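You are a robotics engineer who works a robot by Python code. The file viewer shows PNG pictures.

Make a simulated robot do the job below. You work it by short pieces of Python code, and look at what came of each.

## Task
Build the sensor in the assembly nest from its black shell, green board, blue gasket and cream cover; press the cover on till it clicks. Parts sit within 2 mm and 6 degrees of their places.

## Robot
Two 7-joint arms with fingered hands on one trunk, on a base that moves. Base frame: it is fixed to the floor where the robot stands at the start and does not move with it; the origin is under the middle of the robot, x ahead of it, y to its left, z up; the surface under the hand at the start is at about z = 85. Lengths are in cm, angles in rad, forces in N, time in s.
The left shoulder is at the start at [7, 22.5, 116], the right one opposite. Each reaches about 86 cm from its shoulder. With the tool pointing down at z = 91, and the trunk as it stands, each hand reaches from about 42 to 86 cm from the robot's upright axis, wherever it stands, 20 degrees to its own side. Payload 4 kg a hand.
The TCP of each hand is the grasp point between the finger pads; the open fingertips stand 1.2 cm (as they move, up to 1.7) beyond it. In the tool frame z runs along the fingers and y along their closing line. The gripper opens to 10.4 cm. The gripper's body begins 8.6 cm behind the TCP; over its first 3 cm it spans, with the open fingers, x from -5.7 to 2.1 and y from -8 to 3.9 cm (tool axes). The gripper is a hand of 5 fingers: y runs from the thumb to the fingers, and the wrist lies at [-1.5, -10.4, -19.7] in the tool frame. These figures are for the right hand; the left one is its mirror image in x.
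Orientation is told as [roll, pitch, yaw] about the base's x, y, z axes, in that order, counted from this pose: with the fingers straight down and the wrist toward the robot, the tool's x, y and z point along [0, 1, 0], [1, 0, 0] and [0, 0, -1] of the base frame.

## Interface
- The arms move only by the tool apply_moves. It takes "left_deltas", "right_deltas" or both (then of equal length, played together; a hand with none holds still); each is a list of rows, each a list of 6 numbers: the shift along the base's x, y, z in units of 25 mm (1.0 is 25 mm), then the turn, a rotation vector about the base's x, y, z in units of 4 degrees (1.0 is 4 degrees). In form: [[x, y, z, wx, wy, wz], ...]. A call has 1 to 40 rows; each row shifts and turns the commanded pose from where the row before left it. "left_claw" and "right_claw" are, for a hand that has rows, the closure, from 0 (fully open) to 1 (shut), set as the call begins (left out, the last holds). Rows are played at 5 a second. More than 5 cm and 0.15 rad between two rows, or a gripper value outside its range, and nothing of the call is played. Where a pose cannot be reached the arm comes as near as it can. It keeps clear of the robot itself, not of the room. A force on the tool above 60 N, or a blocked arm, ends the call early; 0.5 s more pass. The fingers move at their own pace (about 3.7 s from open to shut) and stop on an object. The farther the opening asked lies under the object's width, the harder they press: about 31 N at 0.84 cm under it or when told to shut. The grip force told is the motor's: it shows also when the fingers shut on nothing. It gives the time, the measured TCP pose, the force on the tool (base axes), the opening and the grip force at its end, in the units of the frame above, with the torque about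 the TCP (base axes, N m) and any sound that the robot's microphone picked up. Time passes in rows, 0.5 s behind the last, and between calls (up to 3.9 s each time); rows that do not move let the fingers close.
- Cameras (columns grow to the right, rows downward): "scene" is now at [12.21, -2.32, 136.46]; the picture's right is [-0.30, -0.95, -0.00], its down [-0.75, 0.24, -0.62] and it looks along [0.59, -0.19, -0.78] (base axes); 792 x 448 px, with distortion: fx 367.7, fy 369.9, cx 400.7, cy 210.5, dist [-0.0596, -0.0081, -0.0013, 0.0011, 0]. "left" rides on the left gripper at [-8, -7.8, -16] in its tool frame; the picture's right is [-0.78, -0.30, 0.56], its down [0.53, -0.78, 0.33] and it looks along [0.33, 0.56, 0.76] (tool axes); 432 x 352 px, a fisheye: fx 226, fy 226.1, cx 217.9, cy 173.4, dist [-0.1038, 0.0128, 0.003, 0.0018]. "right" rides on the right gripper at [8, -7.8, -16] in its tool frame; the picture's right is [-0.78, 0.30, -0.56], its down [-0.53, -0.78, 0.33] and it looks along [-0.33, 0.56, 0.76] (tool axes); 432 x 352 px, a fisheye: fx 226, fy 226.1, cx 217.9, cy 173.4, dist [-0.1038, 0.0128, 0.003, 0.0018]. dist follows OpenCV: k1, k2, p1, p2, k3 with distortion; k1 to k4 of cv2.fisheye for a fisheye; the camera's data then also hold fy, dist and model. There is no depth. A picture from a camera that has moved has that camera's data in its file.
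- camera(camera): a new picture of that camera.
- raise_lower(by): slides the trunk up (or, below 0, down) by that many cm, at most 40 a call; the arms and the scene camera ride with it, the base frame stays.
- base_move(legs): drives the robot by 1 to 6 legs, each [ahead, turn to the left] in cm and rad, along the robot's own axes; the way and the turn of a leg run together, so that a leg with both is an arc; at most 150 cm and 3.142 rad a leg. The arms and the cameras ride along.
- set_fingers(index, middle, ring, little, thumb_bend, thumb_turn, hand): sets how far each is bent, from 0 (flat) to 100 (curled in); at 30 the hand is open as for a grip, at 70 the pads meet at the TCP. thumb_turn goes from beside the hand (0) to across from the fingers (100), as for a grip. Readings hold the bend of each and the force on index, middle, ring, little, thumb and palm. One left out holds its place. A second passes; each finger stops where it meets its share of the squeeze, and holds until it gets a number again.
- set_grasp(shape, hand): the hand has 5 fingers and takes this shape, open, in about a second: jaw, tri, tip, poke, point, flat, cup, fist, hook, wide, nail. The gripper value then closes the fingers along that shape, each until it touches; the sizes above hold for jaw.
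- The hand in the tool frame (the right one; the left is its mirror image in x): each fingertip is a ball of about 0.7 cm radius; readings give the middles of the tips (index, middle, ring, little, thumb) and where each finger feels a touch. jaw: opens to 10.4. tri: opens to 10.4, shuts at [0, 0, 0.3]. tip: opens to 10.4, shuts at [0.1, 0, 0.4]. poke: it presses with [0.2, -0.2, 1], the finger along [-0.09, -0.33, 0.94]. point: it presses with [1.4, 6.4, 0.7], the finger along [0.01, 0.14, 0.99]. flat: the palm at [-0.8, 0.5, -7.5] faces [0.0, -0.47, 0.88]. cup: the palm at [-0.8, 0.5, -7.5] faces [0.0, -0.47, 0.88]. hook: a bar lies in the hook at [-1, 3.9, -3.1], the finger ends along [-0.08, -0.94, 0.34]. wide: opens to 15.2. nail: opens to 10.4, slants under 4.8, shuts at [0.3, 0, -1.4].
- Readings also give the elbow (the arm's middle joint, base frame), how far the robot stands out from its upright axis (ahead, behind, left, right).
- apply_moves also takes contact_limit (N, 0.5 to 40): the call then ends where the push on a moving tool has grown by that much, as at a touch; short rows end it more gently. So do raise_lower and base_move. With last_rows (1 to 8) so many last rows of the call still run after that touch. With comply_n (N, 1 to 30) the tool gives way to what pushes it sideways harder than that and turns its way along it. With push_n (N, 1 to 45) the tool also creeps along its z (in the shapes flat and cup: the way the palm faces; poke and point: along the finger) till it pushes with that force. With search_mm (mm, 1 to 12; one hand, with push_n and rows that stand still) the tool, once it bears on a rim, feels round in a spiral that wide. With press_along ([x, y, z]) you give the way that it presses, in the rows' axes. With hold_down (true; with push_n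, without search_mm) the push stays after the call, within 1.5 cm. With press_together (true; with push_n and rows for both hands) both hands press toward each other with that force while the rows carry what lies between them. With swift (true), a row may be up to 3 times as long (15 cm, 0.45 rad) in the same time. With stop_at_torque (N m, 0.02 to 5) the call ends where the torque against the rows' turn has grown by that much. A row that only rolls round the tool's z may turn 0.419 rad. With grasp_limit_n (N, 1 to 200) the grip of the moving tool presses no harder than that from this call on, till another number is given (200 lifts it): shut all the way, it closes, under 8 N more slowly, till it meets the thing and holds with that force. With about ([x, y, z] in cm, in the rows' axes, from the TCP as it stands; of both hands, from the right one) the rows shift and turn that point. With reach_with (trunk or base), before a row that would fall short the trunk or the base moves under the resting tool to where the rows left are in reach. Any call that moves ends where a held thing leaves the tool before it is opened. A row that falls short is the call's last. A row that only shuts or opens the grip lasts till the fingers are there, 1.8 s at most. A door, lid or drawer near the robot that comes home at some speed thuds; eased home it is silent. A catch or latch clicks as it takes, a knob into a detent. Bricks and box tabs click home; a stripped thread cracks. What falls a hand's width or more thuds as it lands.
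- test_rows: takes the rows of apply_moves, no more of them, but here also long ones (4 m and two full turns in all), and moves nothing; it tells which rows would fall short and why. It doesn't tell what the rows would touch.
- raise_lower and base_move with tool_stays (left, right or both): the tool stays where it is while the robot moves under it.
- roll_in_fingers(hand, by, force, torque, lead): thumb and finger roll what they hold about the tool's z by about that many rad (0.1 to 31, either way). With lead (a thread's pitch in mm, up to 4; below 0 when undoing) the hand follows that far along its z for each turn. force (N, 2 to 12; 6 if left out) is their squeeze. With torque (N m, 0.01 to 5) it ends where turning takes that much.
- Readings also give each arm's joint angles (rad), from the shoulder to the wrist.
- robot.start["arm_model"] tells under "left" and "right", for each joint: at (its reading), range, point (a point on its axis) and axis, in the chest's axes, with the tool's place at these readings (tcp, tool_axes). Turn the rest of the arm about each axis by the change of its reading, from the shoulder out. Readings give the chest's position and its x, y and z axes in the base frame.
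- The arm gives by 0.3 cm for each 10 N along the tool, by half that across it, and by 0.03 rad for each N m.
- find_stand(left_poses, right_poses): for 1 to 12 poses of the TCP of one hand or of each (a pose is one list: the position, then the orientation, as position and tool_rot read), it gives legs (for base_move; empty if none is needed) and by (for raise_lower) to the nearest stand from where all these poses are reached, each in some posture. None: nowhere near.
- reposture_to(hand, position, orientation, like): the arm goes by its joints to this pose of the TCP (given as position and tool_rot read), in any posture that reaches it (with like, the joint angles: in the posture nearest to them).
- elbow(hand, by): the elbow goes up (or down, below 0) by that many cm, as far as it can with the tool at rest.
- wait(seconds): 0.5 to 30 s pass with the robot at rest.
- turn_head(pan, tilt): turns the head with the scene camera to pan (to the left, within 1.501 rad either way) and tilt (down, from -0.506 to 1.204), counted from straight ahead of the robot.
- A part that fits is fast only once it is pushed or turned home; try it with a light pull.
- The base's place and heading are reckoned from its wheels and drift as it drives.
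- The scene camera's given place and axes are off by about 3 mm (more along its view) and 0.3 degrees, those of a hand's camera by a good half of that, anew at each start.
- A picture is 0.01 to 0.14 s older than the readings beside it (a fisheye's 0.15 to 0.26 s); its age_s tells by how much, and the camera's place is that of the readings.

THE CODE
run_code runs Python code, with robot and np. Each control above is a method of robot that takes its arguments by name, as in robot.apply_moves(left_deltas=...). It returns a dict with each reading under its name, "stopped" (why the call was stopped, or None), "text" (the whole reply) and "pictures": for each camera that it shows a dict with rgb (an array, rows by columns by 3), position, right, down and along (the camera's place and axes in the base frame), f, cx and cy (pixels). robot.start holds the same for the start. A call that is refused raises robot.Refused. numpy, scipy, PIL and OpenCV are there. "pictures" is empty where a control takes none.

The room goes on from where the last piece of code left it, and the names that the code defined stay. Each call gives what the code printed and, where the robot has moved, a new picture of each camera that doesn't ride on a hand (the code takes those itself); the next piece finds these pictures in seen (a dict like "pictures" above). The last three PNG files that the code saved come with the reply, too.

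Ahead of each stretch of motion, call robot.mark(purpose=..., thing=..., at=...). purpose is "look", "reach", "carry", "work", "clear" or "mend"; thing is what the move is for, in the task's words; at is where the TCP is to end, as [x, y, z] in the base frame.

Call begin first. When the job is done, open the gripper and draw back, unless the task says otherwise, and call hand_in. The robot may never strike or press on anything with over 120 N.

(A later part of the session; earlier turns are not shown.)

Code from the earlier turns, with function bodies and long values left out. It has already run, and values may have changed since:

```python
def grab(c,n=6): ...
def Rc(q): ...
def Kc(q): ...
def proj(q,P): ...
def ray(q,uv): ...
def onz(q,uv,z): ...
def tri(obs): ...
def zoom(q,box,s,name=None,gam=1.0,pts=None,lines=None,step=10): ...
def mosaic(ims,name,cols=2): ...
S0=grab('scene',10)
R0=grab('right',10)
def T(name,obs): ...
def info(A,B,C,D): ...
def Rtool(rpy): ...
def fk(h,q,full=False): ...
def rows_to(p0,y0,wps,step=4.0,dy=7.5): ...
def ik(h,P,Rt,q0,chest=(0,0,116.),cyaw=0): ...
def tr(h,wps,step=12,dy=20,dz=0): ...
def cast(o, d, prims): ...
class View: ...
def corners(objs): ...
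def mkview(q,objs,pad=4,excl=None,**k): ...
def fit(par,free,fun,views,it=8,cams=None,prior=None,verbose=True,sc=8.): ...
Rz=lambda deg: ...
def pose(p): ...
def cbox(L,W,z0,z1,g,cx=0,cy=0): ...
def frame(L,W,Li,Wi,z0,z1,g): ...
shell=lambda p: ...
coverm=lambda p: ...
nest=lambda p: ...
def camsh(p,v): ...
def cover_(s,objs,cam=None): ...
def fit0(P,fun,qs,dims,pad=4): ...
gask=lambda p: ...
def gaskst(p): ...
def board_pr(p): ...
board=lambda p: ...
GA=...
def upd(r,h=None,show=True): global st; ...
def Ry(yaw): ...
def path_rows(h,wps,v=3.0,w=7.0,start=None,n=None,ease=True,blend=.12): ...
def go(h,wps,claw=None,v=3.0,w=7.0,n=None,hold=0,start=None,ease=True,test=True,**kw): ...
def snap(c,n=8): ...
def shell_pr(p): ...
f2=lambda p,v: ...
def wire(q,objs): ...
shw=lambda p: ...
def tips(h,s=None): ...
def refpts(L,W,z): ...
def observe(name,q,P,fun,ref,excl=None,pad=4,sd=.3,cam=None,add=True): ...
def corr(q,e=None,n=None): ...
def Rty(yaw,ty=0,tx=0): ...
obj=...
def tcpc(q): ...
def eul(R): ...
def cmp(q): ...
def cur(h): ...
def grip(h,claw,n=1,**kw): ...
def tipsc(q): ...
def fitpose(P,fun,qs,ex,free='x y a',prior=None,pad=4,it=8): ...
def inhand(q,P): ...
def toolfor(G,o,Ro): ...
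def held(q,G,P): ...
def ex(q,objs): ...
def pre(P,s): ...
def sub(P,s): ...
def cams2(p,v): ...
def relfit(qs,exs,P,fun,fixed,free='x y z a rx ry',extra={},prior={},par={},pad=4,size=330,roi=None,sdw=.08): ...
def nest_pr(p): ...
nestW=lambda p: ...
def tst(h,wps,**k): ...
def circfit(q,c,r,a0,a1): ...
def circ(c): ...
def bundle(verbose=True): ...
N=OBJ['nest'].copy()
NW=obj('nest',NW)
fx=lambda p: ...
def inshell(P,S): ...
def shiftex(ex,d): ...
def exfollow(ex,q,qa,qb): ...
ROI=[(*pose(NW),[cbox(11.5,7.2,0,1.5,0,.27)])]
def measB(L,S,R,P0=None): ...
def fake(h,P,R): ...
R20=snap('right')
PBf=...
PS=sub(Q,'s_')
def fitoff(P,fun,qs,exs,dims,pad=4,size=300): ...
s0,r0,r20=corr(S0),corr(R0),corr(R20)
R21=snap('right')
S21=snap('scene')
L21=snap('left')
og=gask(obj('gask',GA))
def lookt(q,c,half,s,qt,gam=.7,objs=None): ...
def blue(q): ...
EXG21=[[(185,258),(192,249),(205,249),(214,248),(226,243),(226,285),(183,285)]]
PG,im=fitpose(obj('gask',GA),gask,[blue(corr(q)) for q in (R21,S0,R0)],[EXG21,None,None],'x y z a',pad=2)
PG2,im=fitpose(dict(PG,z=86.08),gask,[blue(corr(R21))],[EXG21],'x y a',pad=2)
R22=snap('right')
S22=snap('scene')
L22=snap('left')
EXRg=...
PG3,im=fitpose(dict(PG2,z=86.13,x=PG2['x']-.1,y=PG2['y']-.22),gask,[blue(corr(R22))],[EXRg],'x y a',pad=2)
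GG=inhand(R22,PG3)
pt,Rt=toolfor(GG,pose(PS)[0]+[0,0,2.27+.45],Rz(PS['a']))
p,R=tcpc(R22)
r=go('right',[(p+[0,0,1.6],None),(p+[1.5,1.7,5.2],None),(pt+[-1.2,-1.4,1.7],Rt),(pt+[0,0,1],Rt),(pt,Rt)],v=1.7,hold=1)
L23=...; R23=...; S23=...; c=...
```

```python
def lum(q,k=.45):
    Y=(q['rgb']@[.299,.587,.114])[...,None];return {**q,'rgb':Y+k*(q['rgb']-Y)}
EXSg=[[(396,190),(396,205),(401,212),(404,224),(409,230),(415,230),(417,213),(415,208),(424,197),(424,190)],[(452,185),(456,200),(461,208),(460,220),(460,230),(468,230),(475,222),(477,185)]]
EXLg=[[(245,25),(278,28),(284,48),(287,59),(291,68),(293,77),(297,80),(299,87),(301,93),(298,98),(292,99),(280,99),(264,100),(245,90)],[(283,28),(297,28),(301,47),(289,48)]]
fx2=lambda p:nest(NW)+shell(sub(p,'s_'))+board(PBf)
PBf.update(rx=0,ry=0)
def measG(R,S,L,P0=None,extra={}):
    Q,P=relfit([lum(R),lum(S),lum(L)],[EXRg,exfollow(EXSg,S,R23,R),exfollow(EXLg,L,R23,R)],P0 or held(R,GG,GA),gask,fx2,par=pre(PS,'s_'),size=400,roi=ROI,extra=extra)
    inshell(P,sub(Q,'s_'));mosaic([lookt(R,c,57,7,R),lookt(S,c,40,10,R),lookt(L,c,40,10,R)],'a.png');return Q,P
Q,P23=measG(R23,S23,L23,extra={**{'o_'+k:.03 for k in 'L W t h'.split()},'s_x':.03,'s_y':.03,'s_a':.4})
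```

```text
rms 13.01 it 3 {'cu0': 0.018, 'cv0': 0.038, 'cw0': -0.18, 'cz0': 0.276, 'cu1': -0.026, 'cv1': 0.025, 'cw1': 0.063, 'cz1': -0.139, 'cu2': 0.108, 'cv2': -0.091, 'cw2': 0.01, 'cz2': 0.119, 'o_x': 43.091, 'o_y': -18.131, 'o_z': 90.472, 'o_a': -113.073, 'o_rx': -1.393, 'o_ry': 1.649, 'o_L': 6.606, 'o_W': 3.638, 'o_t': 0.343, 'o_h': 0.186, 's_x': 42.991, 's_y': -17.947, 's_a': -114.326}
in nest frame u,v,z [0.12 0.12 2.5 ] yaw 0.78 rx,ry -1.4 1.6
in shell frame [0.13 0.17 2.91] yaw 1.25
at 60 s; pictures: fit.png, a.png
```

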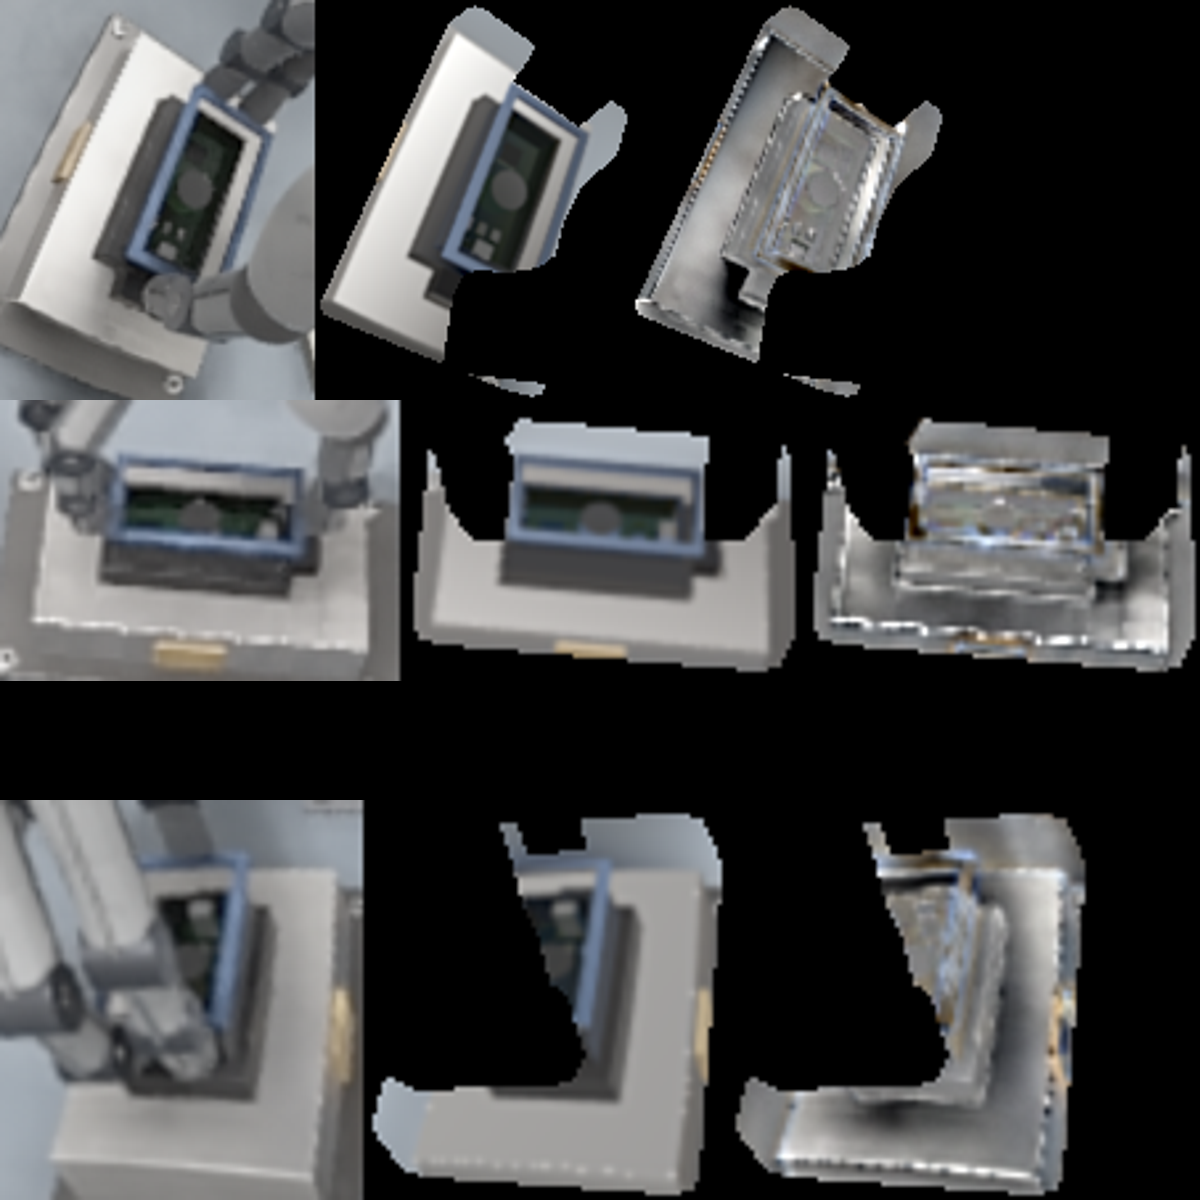

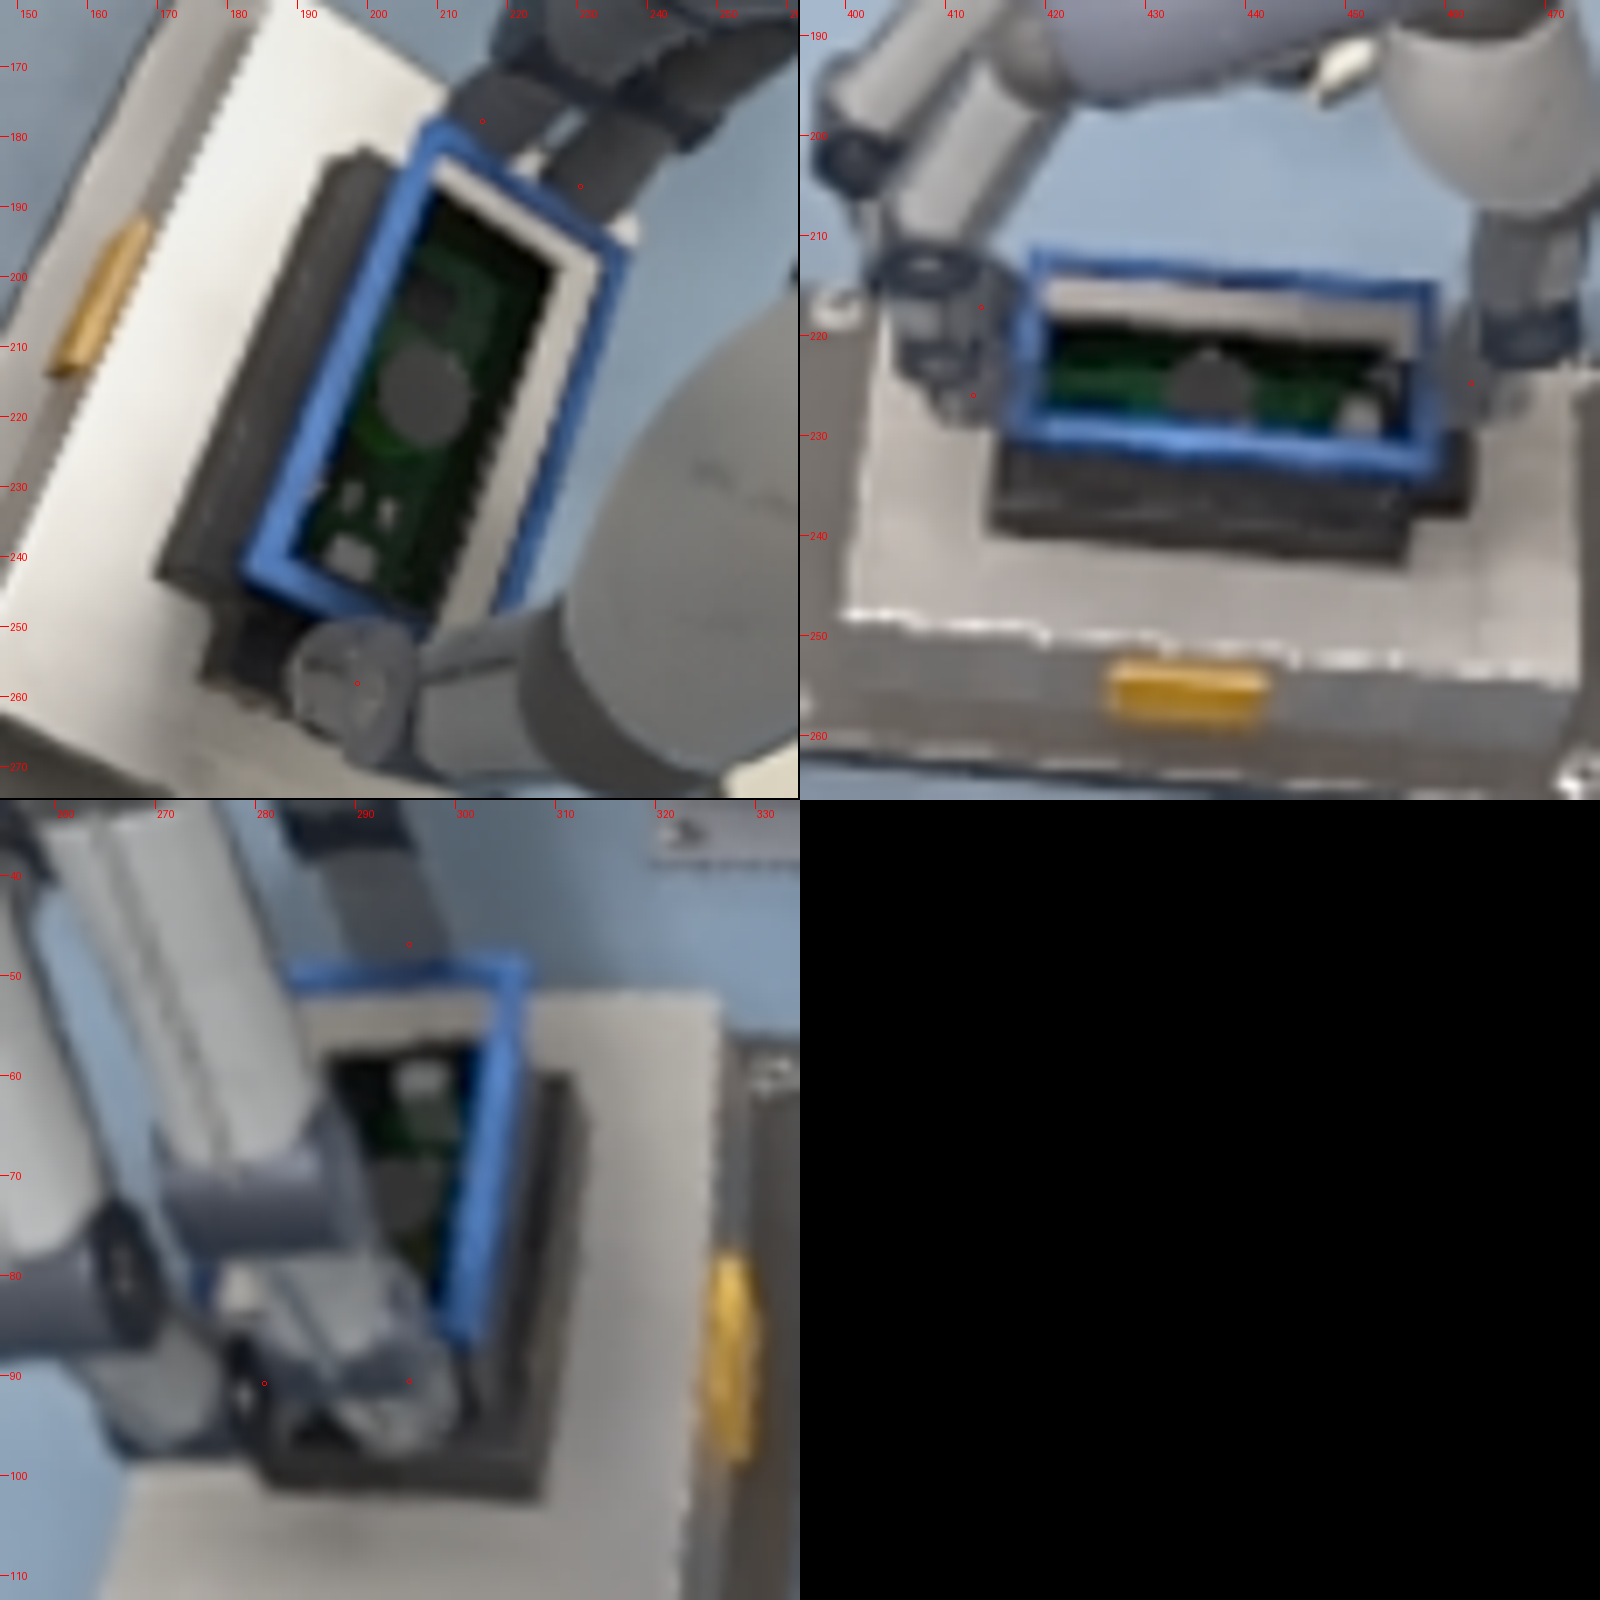

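```python
GA.update(L=6.61,W=3.63,t=.35,h=.22)
PS.update(x=(PS['x']+Q['s_x'])/2,y=(PS['y']+Q['s_y'])/2)
GG=inhand(R23,dict(P23,rx=P23['rx']*.6,ry=P23['ry']*.6,z=P23['z']-.02))
pt,Rt=toolfor(GG,pose(PS)[0]+[0,0,2.45],Rz(PS['a']))
r=go('right',[(pt,Rt)],n=2,hold=1)
R24=snap('right');S24=snap('scene');L24=snap('left');cmp(R24)
Q,P24=measG(R24,S24,L24,extra={'s_x':.03,'s_y':.03,'s_a':.4})
```

```text
time: 60.4
right_position: [42.99, -17.85, 90.54]
right_tool_rot: [-0.019, 0.011, 1.127]
right_ft_force: [-0.3, -0.2, 0.0]
right_gripper_width: 6.27
right_gripper_force: 5.0
right_finger forces: [2.1, 2.7, 0.0, 0.0, 4.6, 0.1]
right_fingertips: [[0.89, 3.58, 0.39], [-0.86, 3.61, 0.42], [-2.61, -0.46, -6.4], [-3.67, -0.56, -6.83], [-0.11, -4.13, 0.3]]
right_touch: [[0.82, 3.12, 0.36], [-0.88, 3.16, 0.4], -, -, [-0.09, -3.54, 0.32]]
right_joint angles: [1.784, 1.148, -2.012, 2.173, 1.583, -0.688, -0.168]
right joints allow a turn about the tool's z of: [2.618, -3.142]
chest position: [0.03, 0.0, 116.1]
cam [ 43.   -17.63  90.46] [-0.98  0.74 64.71] read [ 42.99 -17.85  90.54] [-1.09  0.63 64.57] fk [ 42.93 -17.74  90.66] [-1.25  0.69 64.73]
rms 12.99 it 5 {'cu0': 0.152, 'cv0': 0.038, 'cw0': -0.329, 'cz0': 0.694, 'cu1': -0.032, 'cv1': -0.028, 'cw1': -0.123, 'cz1': -0.111, 'cu2': 0.117, 'cv2': -0.109, 'cw2': 0.02, 'cz2': 0.107, 'o_x': 43.073, 'o_y': -17.948, 'o_z': 90.095, 'o_a': -113.478, 'o_rx': -3.448, 'o_ry': 1.878, 's_x': 43.017, 's_y': -17.935, 's_a': -114.321}
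in nest frame u,v,z [-0.04  0.03  2.12] yaw 0.38 rx,ry -3.4 1.9
in shell frame [-0.01  0.06  2.53] yaw 0.84
at 60 s; pictures: scene, fit.png, a.png
```

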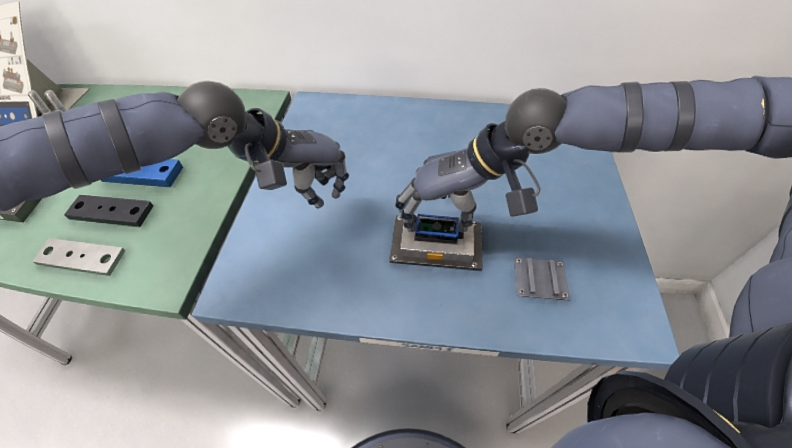

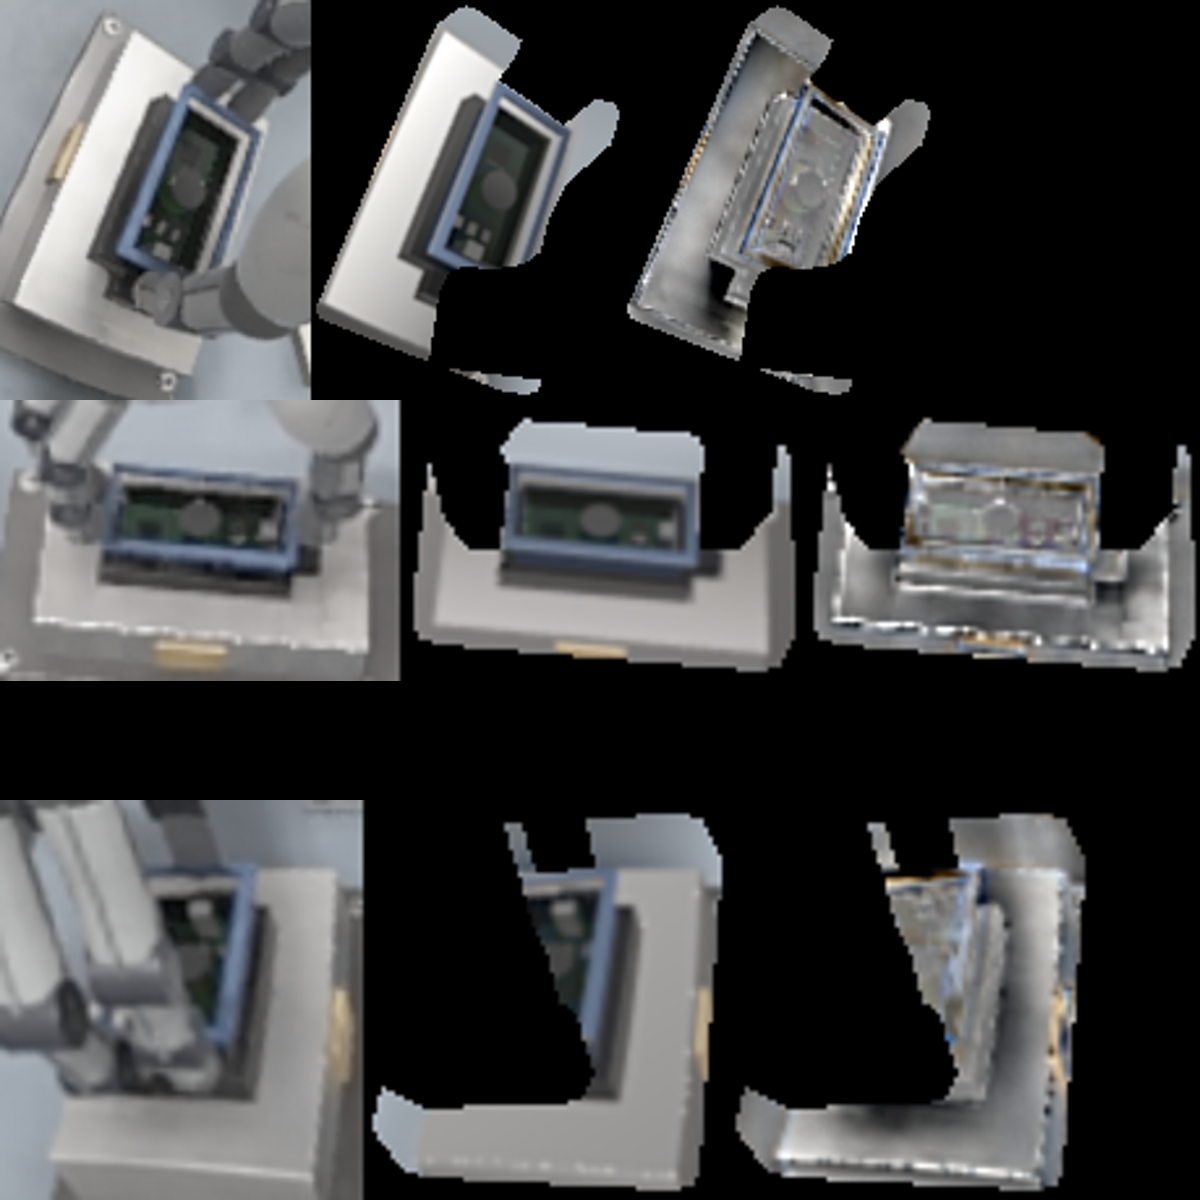

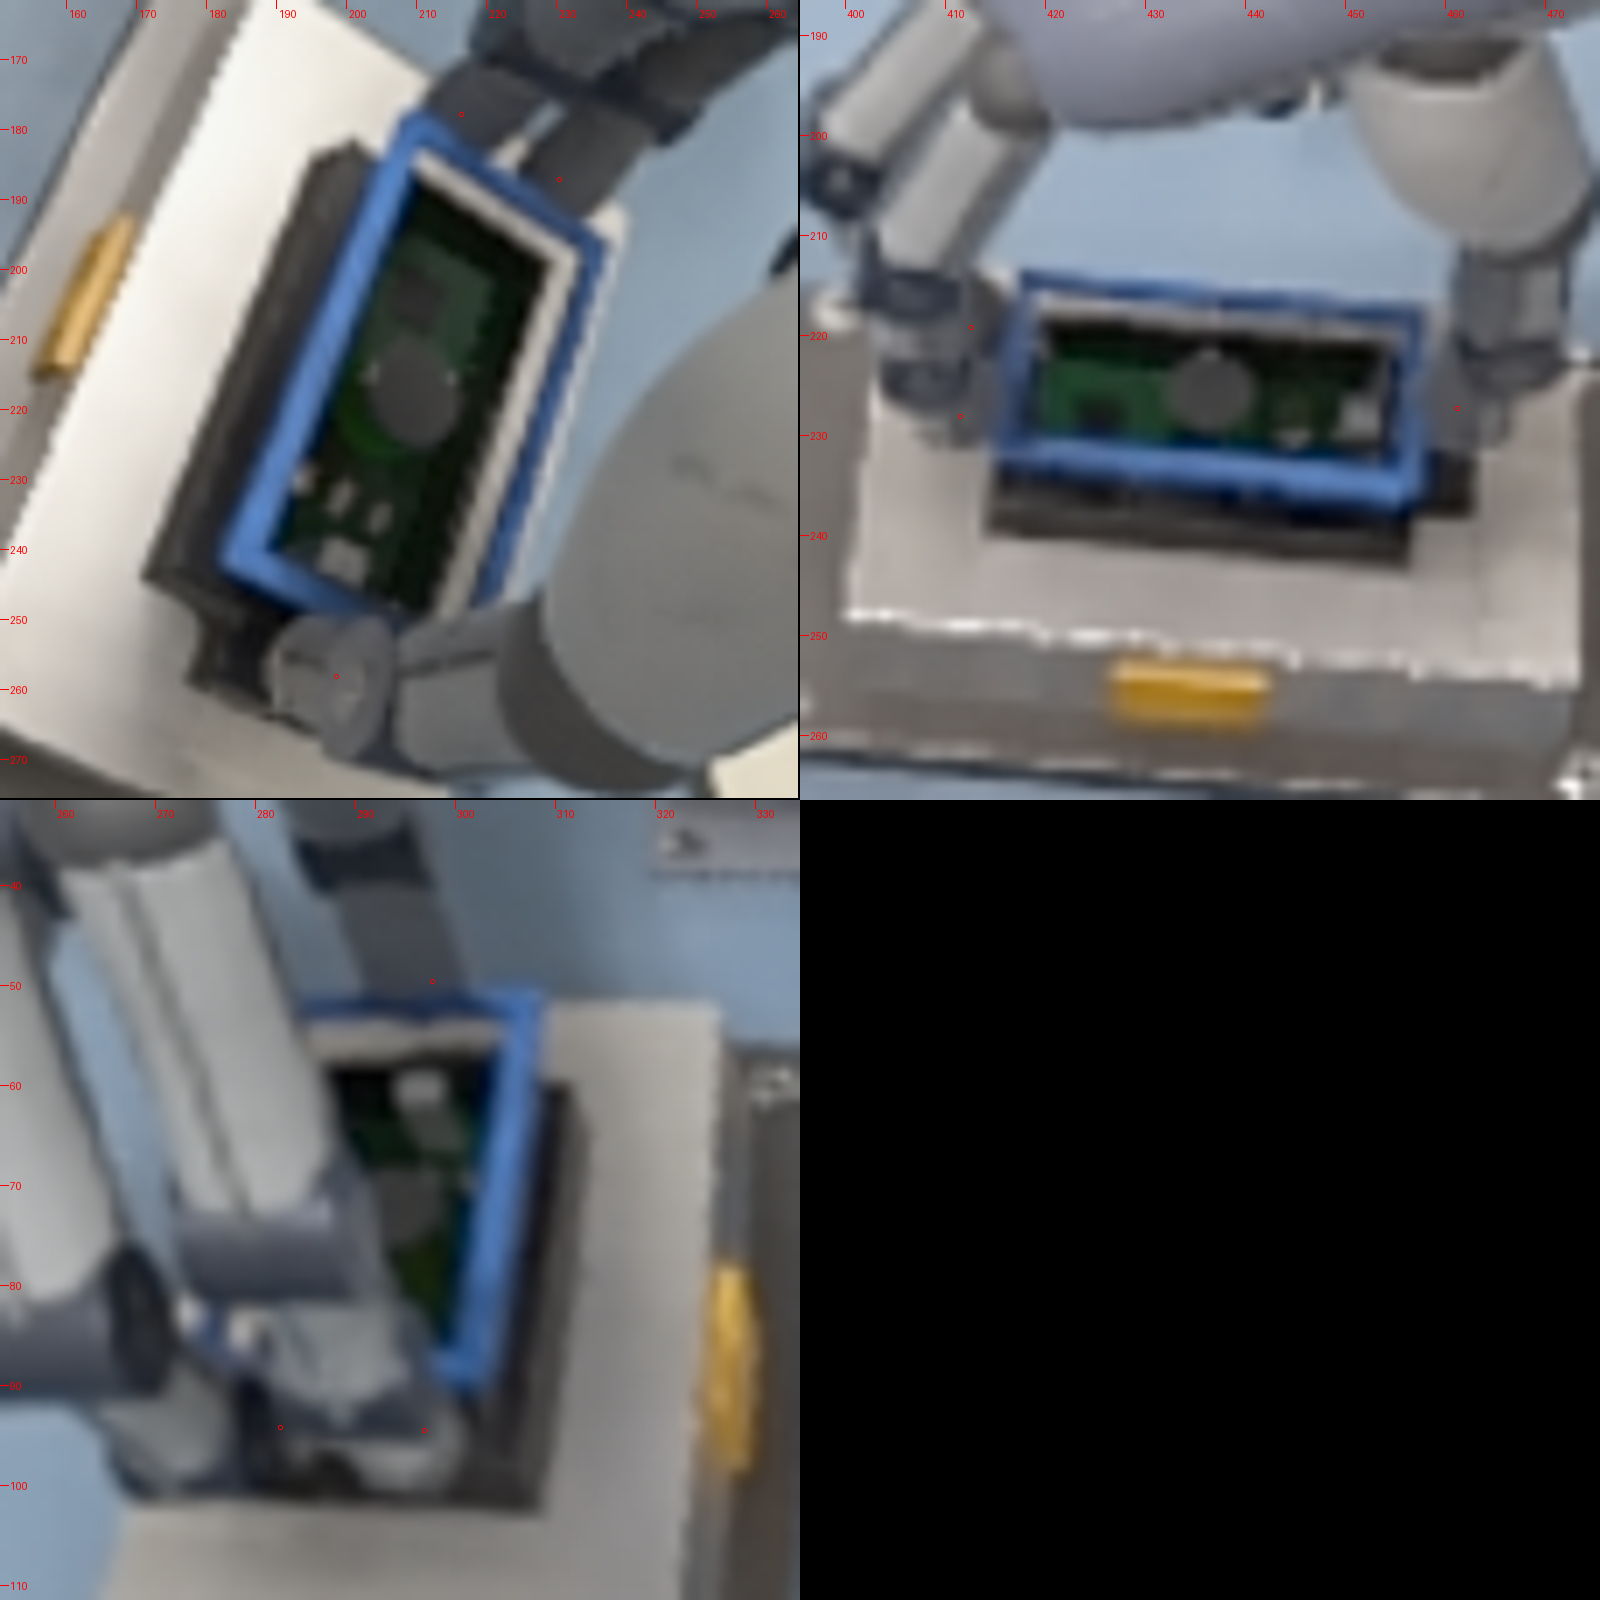

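```python
d=Rz(PS['a'])@[0.0,-.03,0]
rows=[list(map(float,np.r_[(d+[0,0,-.08])/2.5,0,0,-.3/4]))]+[[0,0,-.14/2.5,0,0,0]]*9+[[0]*6]
r=upd(robot.apply_moves(right_deltas=rows,contact_limit=1.8),'right')
R25=snap('right');S25=snap('scene');L25=snap('left');cmp(R25)
nest_pr1=nest_pr
def nest_pr(p):
    a=nest_pr1(p);c=p['cx'];L,W,Li,Wi=p['L'],p['W'],p['Li'],p['Wi']
    return a+[('b',c-L/2+.002,c+L/2-.002,Wi/2+.002,W/2-.002,-.002,.001,24),('b',c-L/2+.002,-Li/2-.002,-Wi/2,Wi/2+.002,-.002,.001,25),('b',Li/2+p['Lc']+.002,c+L/2-.002,-Wi/2,Wi/2+.002,-.002,.001,26)]
Q,P25=measG(R25,S25,L25,extra={'s_x':.03,'s_y':.03,'s_a':.4})
```

```text
time: 62.1
right_position: [42.87, -17.75, 90.09]
right_tool_rot: [-0.019, 0.011, 1.127]
right_ft_force: [-0.1, 0.8, 0.3]
right_gripper_width: 6.1
right_gripper_force: 5.3
right_finger forces: [2.6, 1.5, 0.0, 0.0, 3.8, 0.0]
right_fingertips: [[0.92, 3.7, 0.41], [-0.9, 3.4, 0.42], [-2.61, -0.46, -6.4], [-3.67, -0.56, -6.83], [0.03, -4.13, 0.26]]
right_touch: [[0.96, 3.05, 0.47], [-0.78, 3.06, 0.3], -, -, [-0.03, -3.51, 0.28]]
right_joint angles: [1.777, 1.147, -2.028, 2.175, 1.566, -0.672, -0.161]
right joints allow a turn about the tool's z of: [2.618, -3.142]
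chest position: [0.03, -0.01, 116.14]
stopped in row 6 (right hand): the force on the tool changed by as much as was asked; the commanded pose now lies on the row's line, as far along as the tool got
cam [ 42.87 -17.63  89.87] [-1.07  0.77 64.68] read [ 42.87 -17.75  90.09] [-1.09  0.63 64.57] fk [ 42.7  -17.75  89.99] [-1.09  0.74 64.68]
rms 10.77 it 5 {'cu0': -0.007, 'cv0': 0.007, 'cw0': -0.17, 'cz0': 0.244, 'cu1': -0.014, 'cv1': 0.053, 'cw1': 0.158, 'cz1': -0.088, 'cu2': 0.078, 'cv2': -0.067, 'cw2': -0.011, 'cz2': 0.209, 'o_x': 42.911, 'o_y': -17.925, 'o_z': 89.536, 'o_a': -112.946, 'o_rx': 5.648, 'o_ry': 3.2, 's_x': 42.997, 's_y': -17.907, 's_a': -114.645}
in nest frame u,v,z [ 0.01 -0.12  1.56] yaw 0.91 rx,ry 5.6 3.2
in shell frame [ 0.05 -0.07  1.97] yaw 1.7
at 62 s; pictures: scene, fit.png, a.png
```

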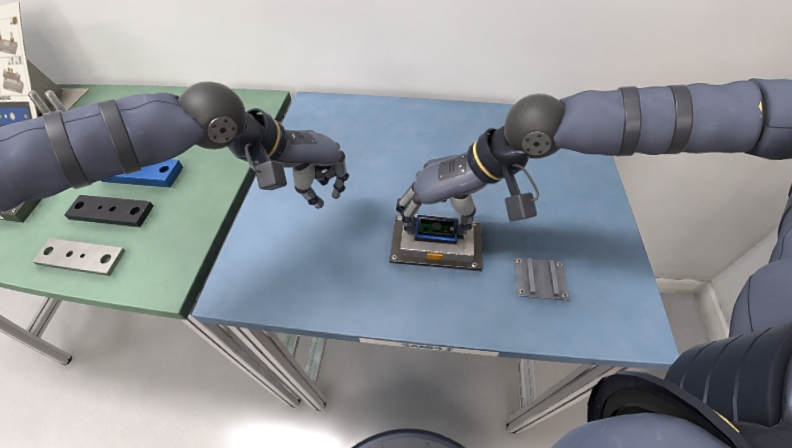

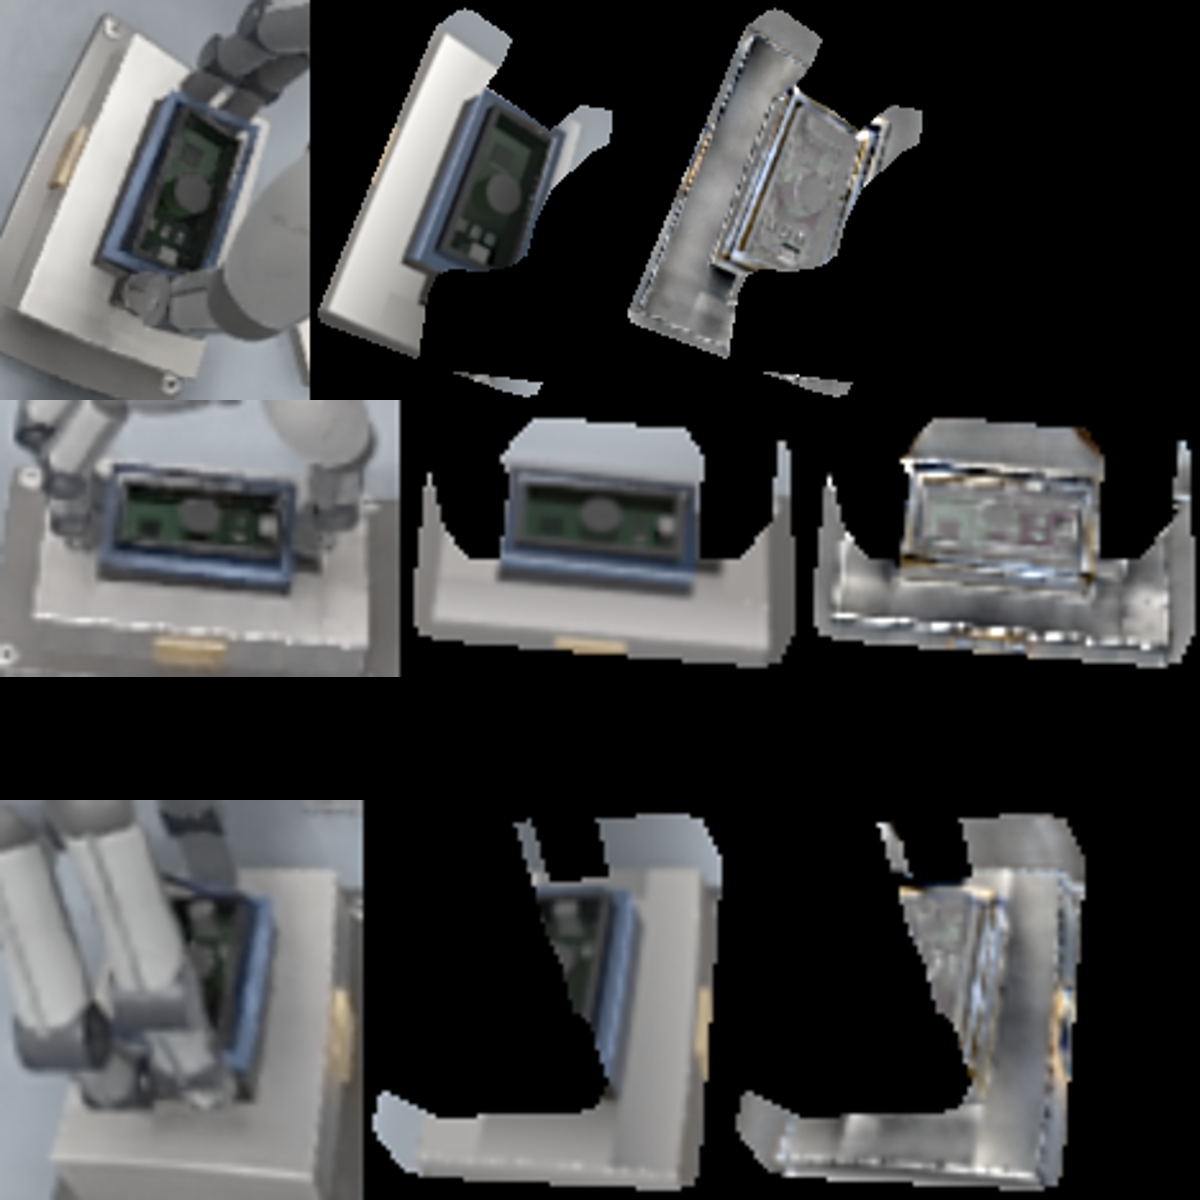

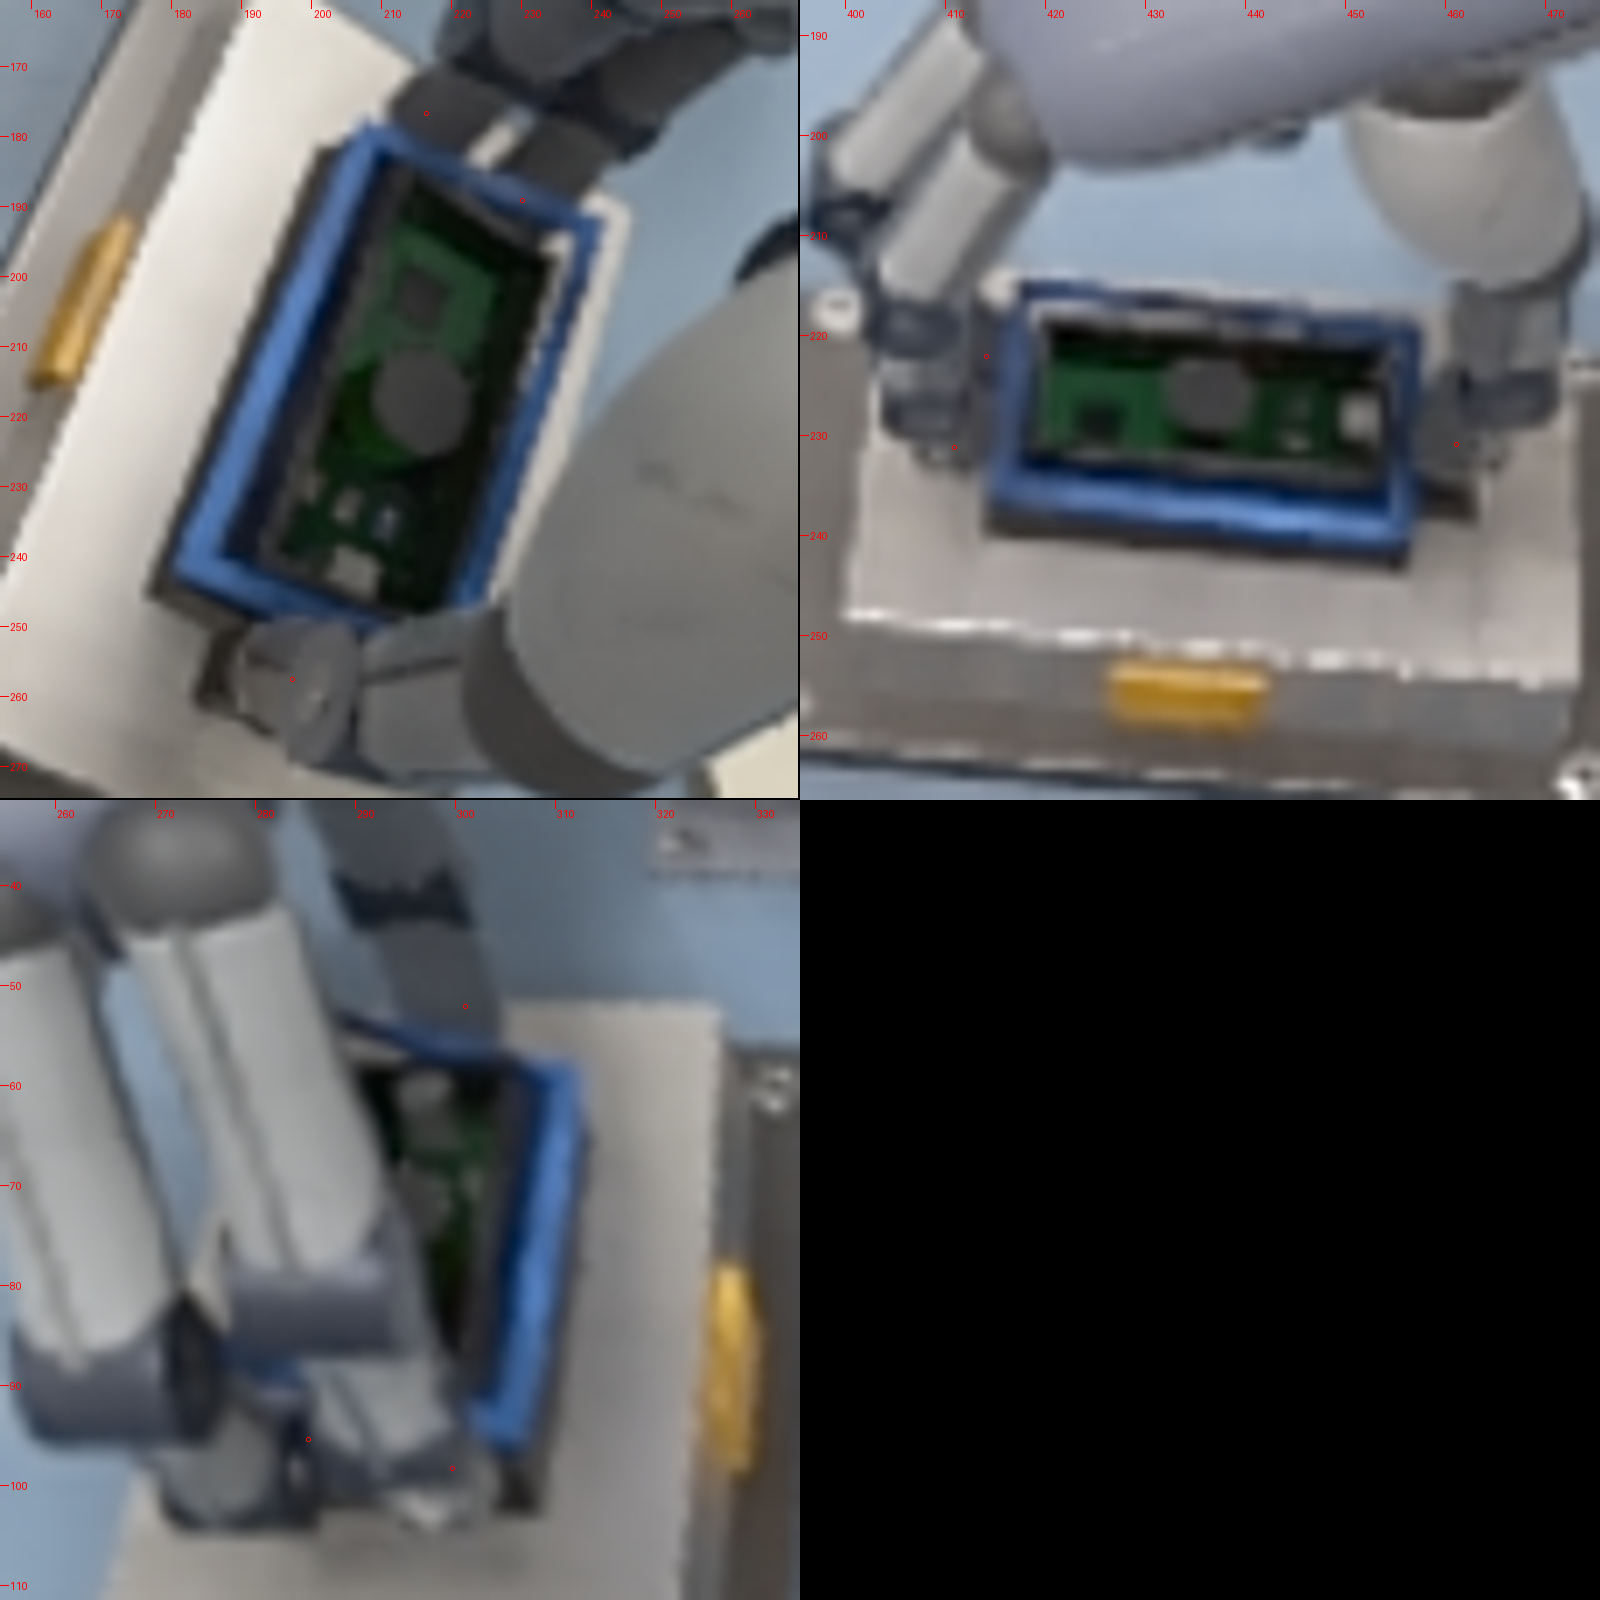

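```python
Q,P25=measG(R25,S25,L25,P0=dict(P25,rx=12,ry=0,a=-114,z=89.6),extra={'s_x':.03,'s_y':.03,'s_a':.4,'o_t':.03,'o_h':.03})
Q,P25=measG(R25,S25,L25,P0=P25,extra={'s_x':.03,'s_y':.03,'s_a':.4,'o_t':.03,'o_h':.03,'s_h2':.03,'s_Wr':.03,'o_W':.03})
```

```text
rms 10.16 it 5 {'cu0': -0.003, 'cv0': -0.0, 'cw0': -0.169, 'cz0': 0.264, 'cu1': 0.005, 'cv1': 0.054, 'cw1': 0.142, 'cz1': -0.175, 'cu2': 0.109, 'cv2': -0.092, 'cw2': -0.008, 'cz2': 0.123, 'o_x': 42.745, 'o_y': -17.885, 'o_z': 89.689, 'o_a': -114.66, 'o_rx': 13.179, 'o_ry': 1.065, 's_x': 42.971, 's_y': -17.906, 's_a': -113.98, 'o_t': 0.317, 'o_h': 0.349}
in nest frame u,v,z [ 0.04 -0.29  1.72] yaw -0.8 rx,ry 13.2 1.1
in shell frame [ 0.07 -0.21  2.13] yaw -0.68
rms 10.09 it 4 {'cu0': -0.004, 'cv0': 0.001, 'cw0': -0.16, 'cz0': 0.268, 'cu1': 0.006, 'cv1': 0.058, 'cw1': 0.163, 'cz1': -0.11, 'cu2': 0.099, 'cv2': -0.093, 'cw2': -0.016, 'cz2': 0.076, 'o_x': 42.777, 'o_y': -17.876, 'o_z': 89.636, 'o_a': -114.632, 'o_rx': 14.216, 'o_ry': 0.949, 's_x': 42.975, 's_y': -17.912, 's_a': -114.127, 'o_t': 0.322, 'o_h': 0.384, 's_h2': 2.257, 's_Wr': 2.734, 'o_W': 3.625}
in nest frame u,v,z [ 0.02 -0.27  1.66] yaw -0.78 rx,ry 14.2 0.9
in shell frame [ 0.05 -0.2   2.07] yaw -0.51
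at 62 s; pictures: fit.png, a.png
```

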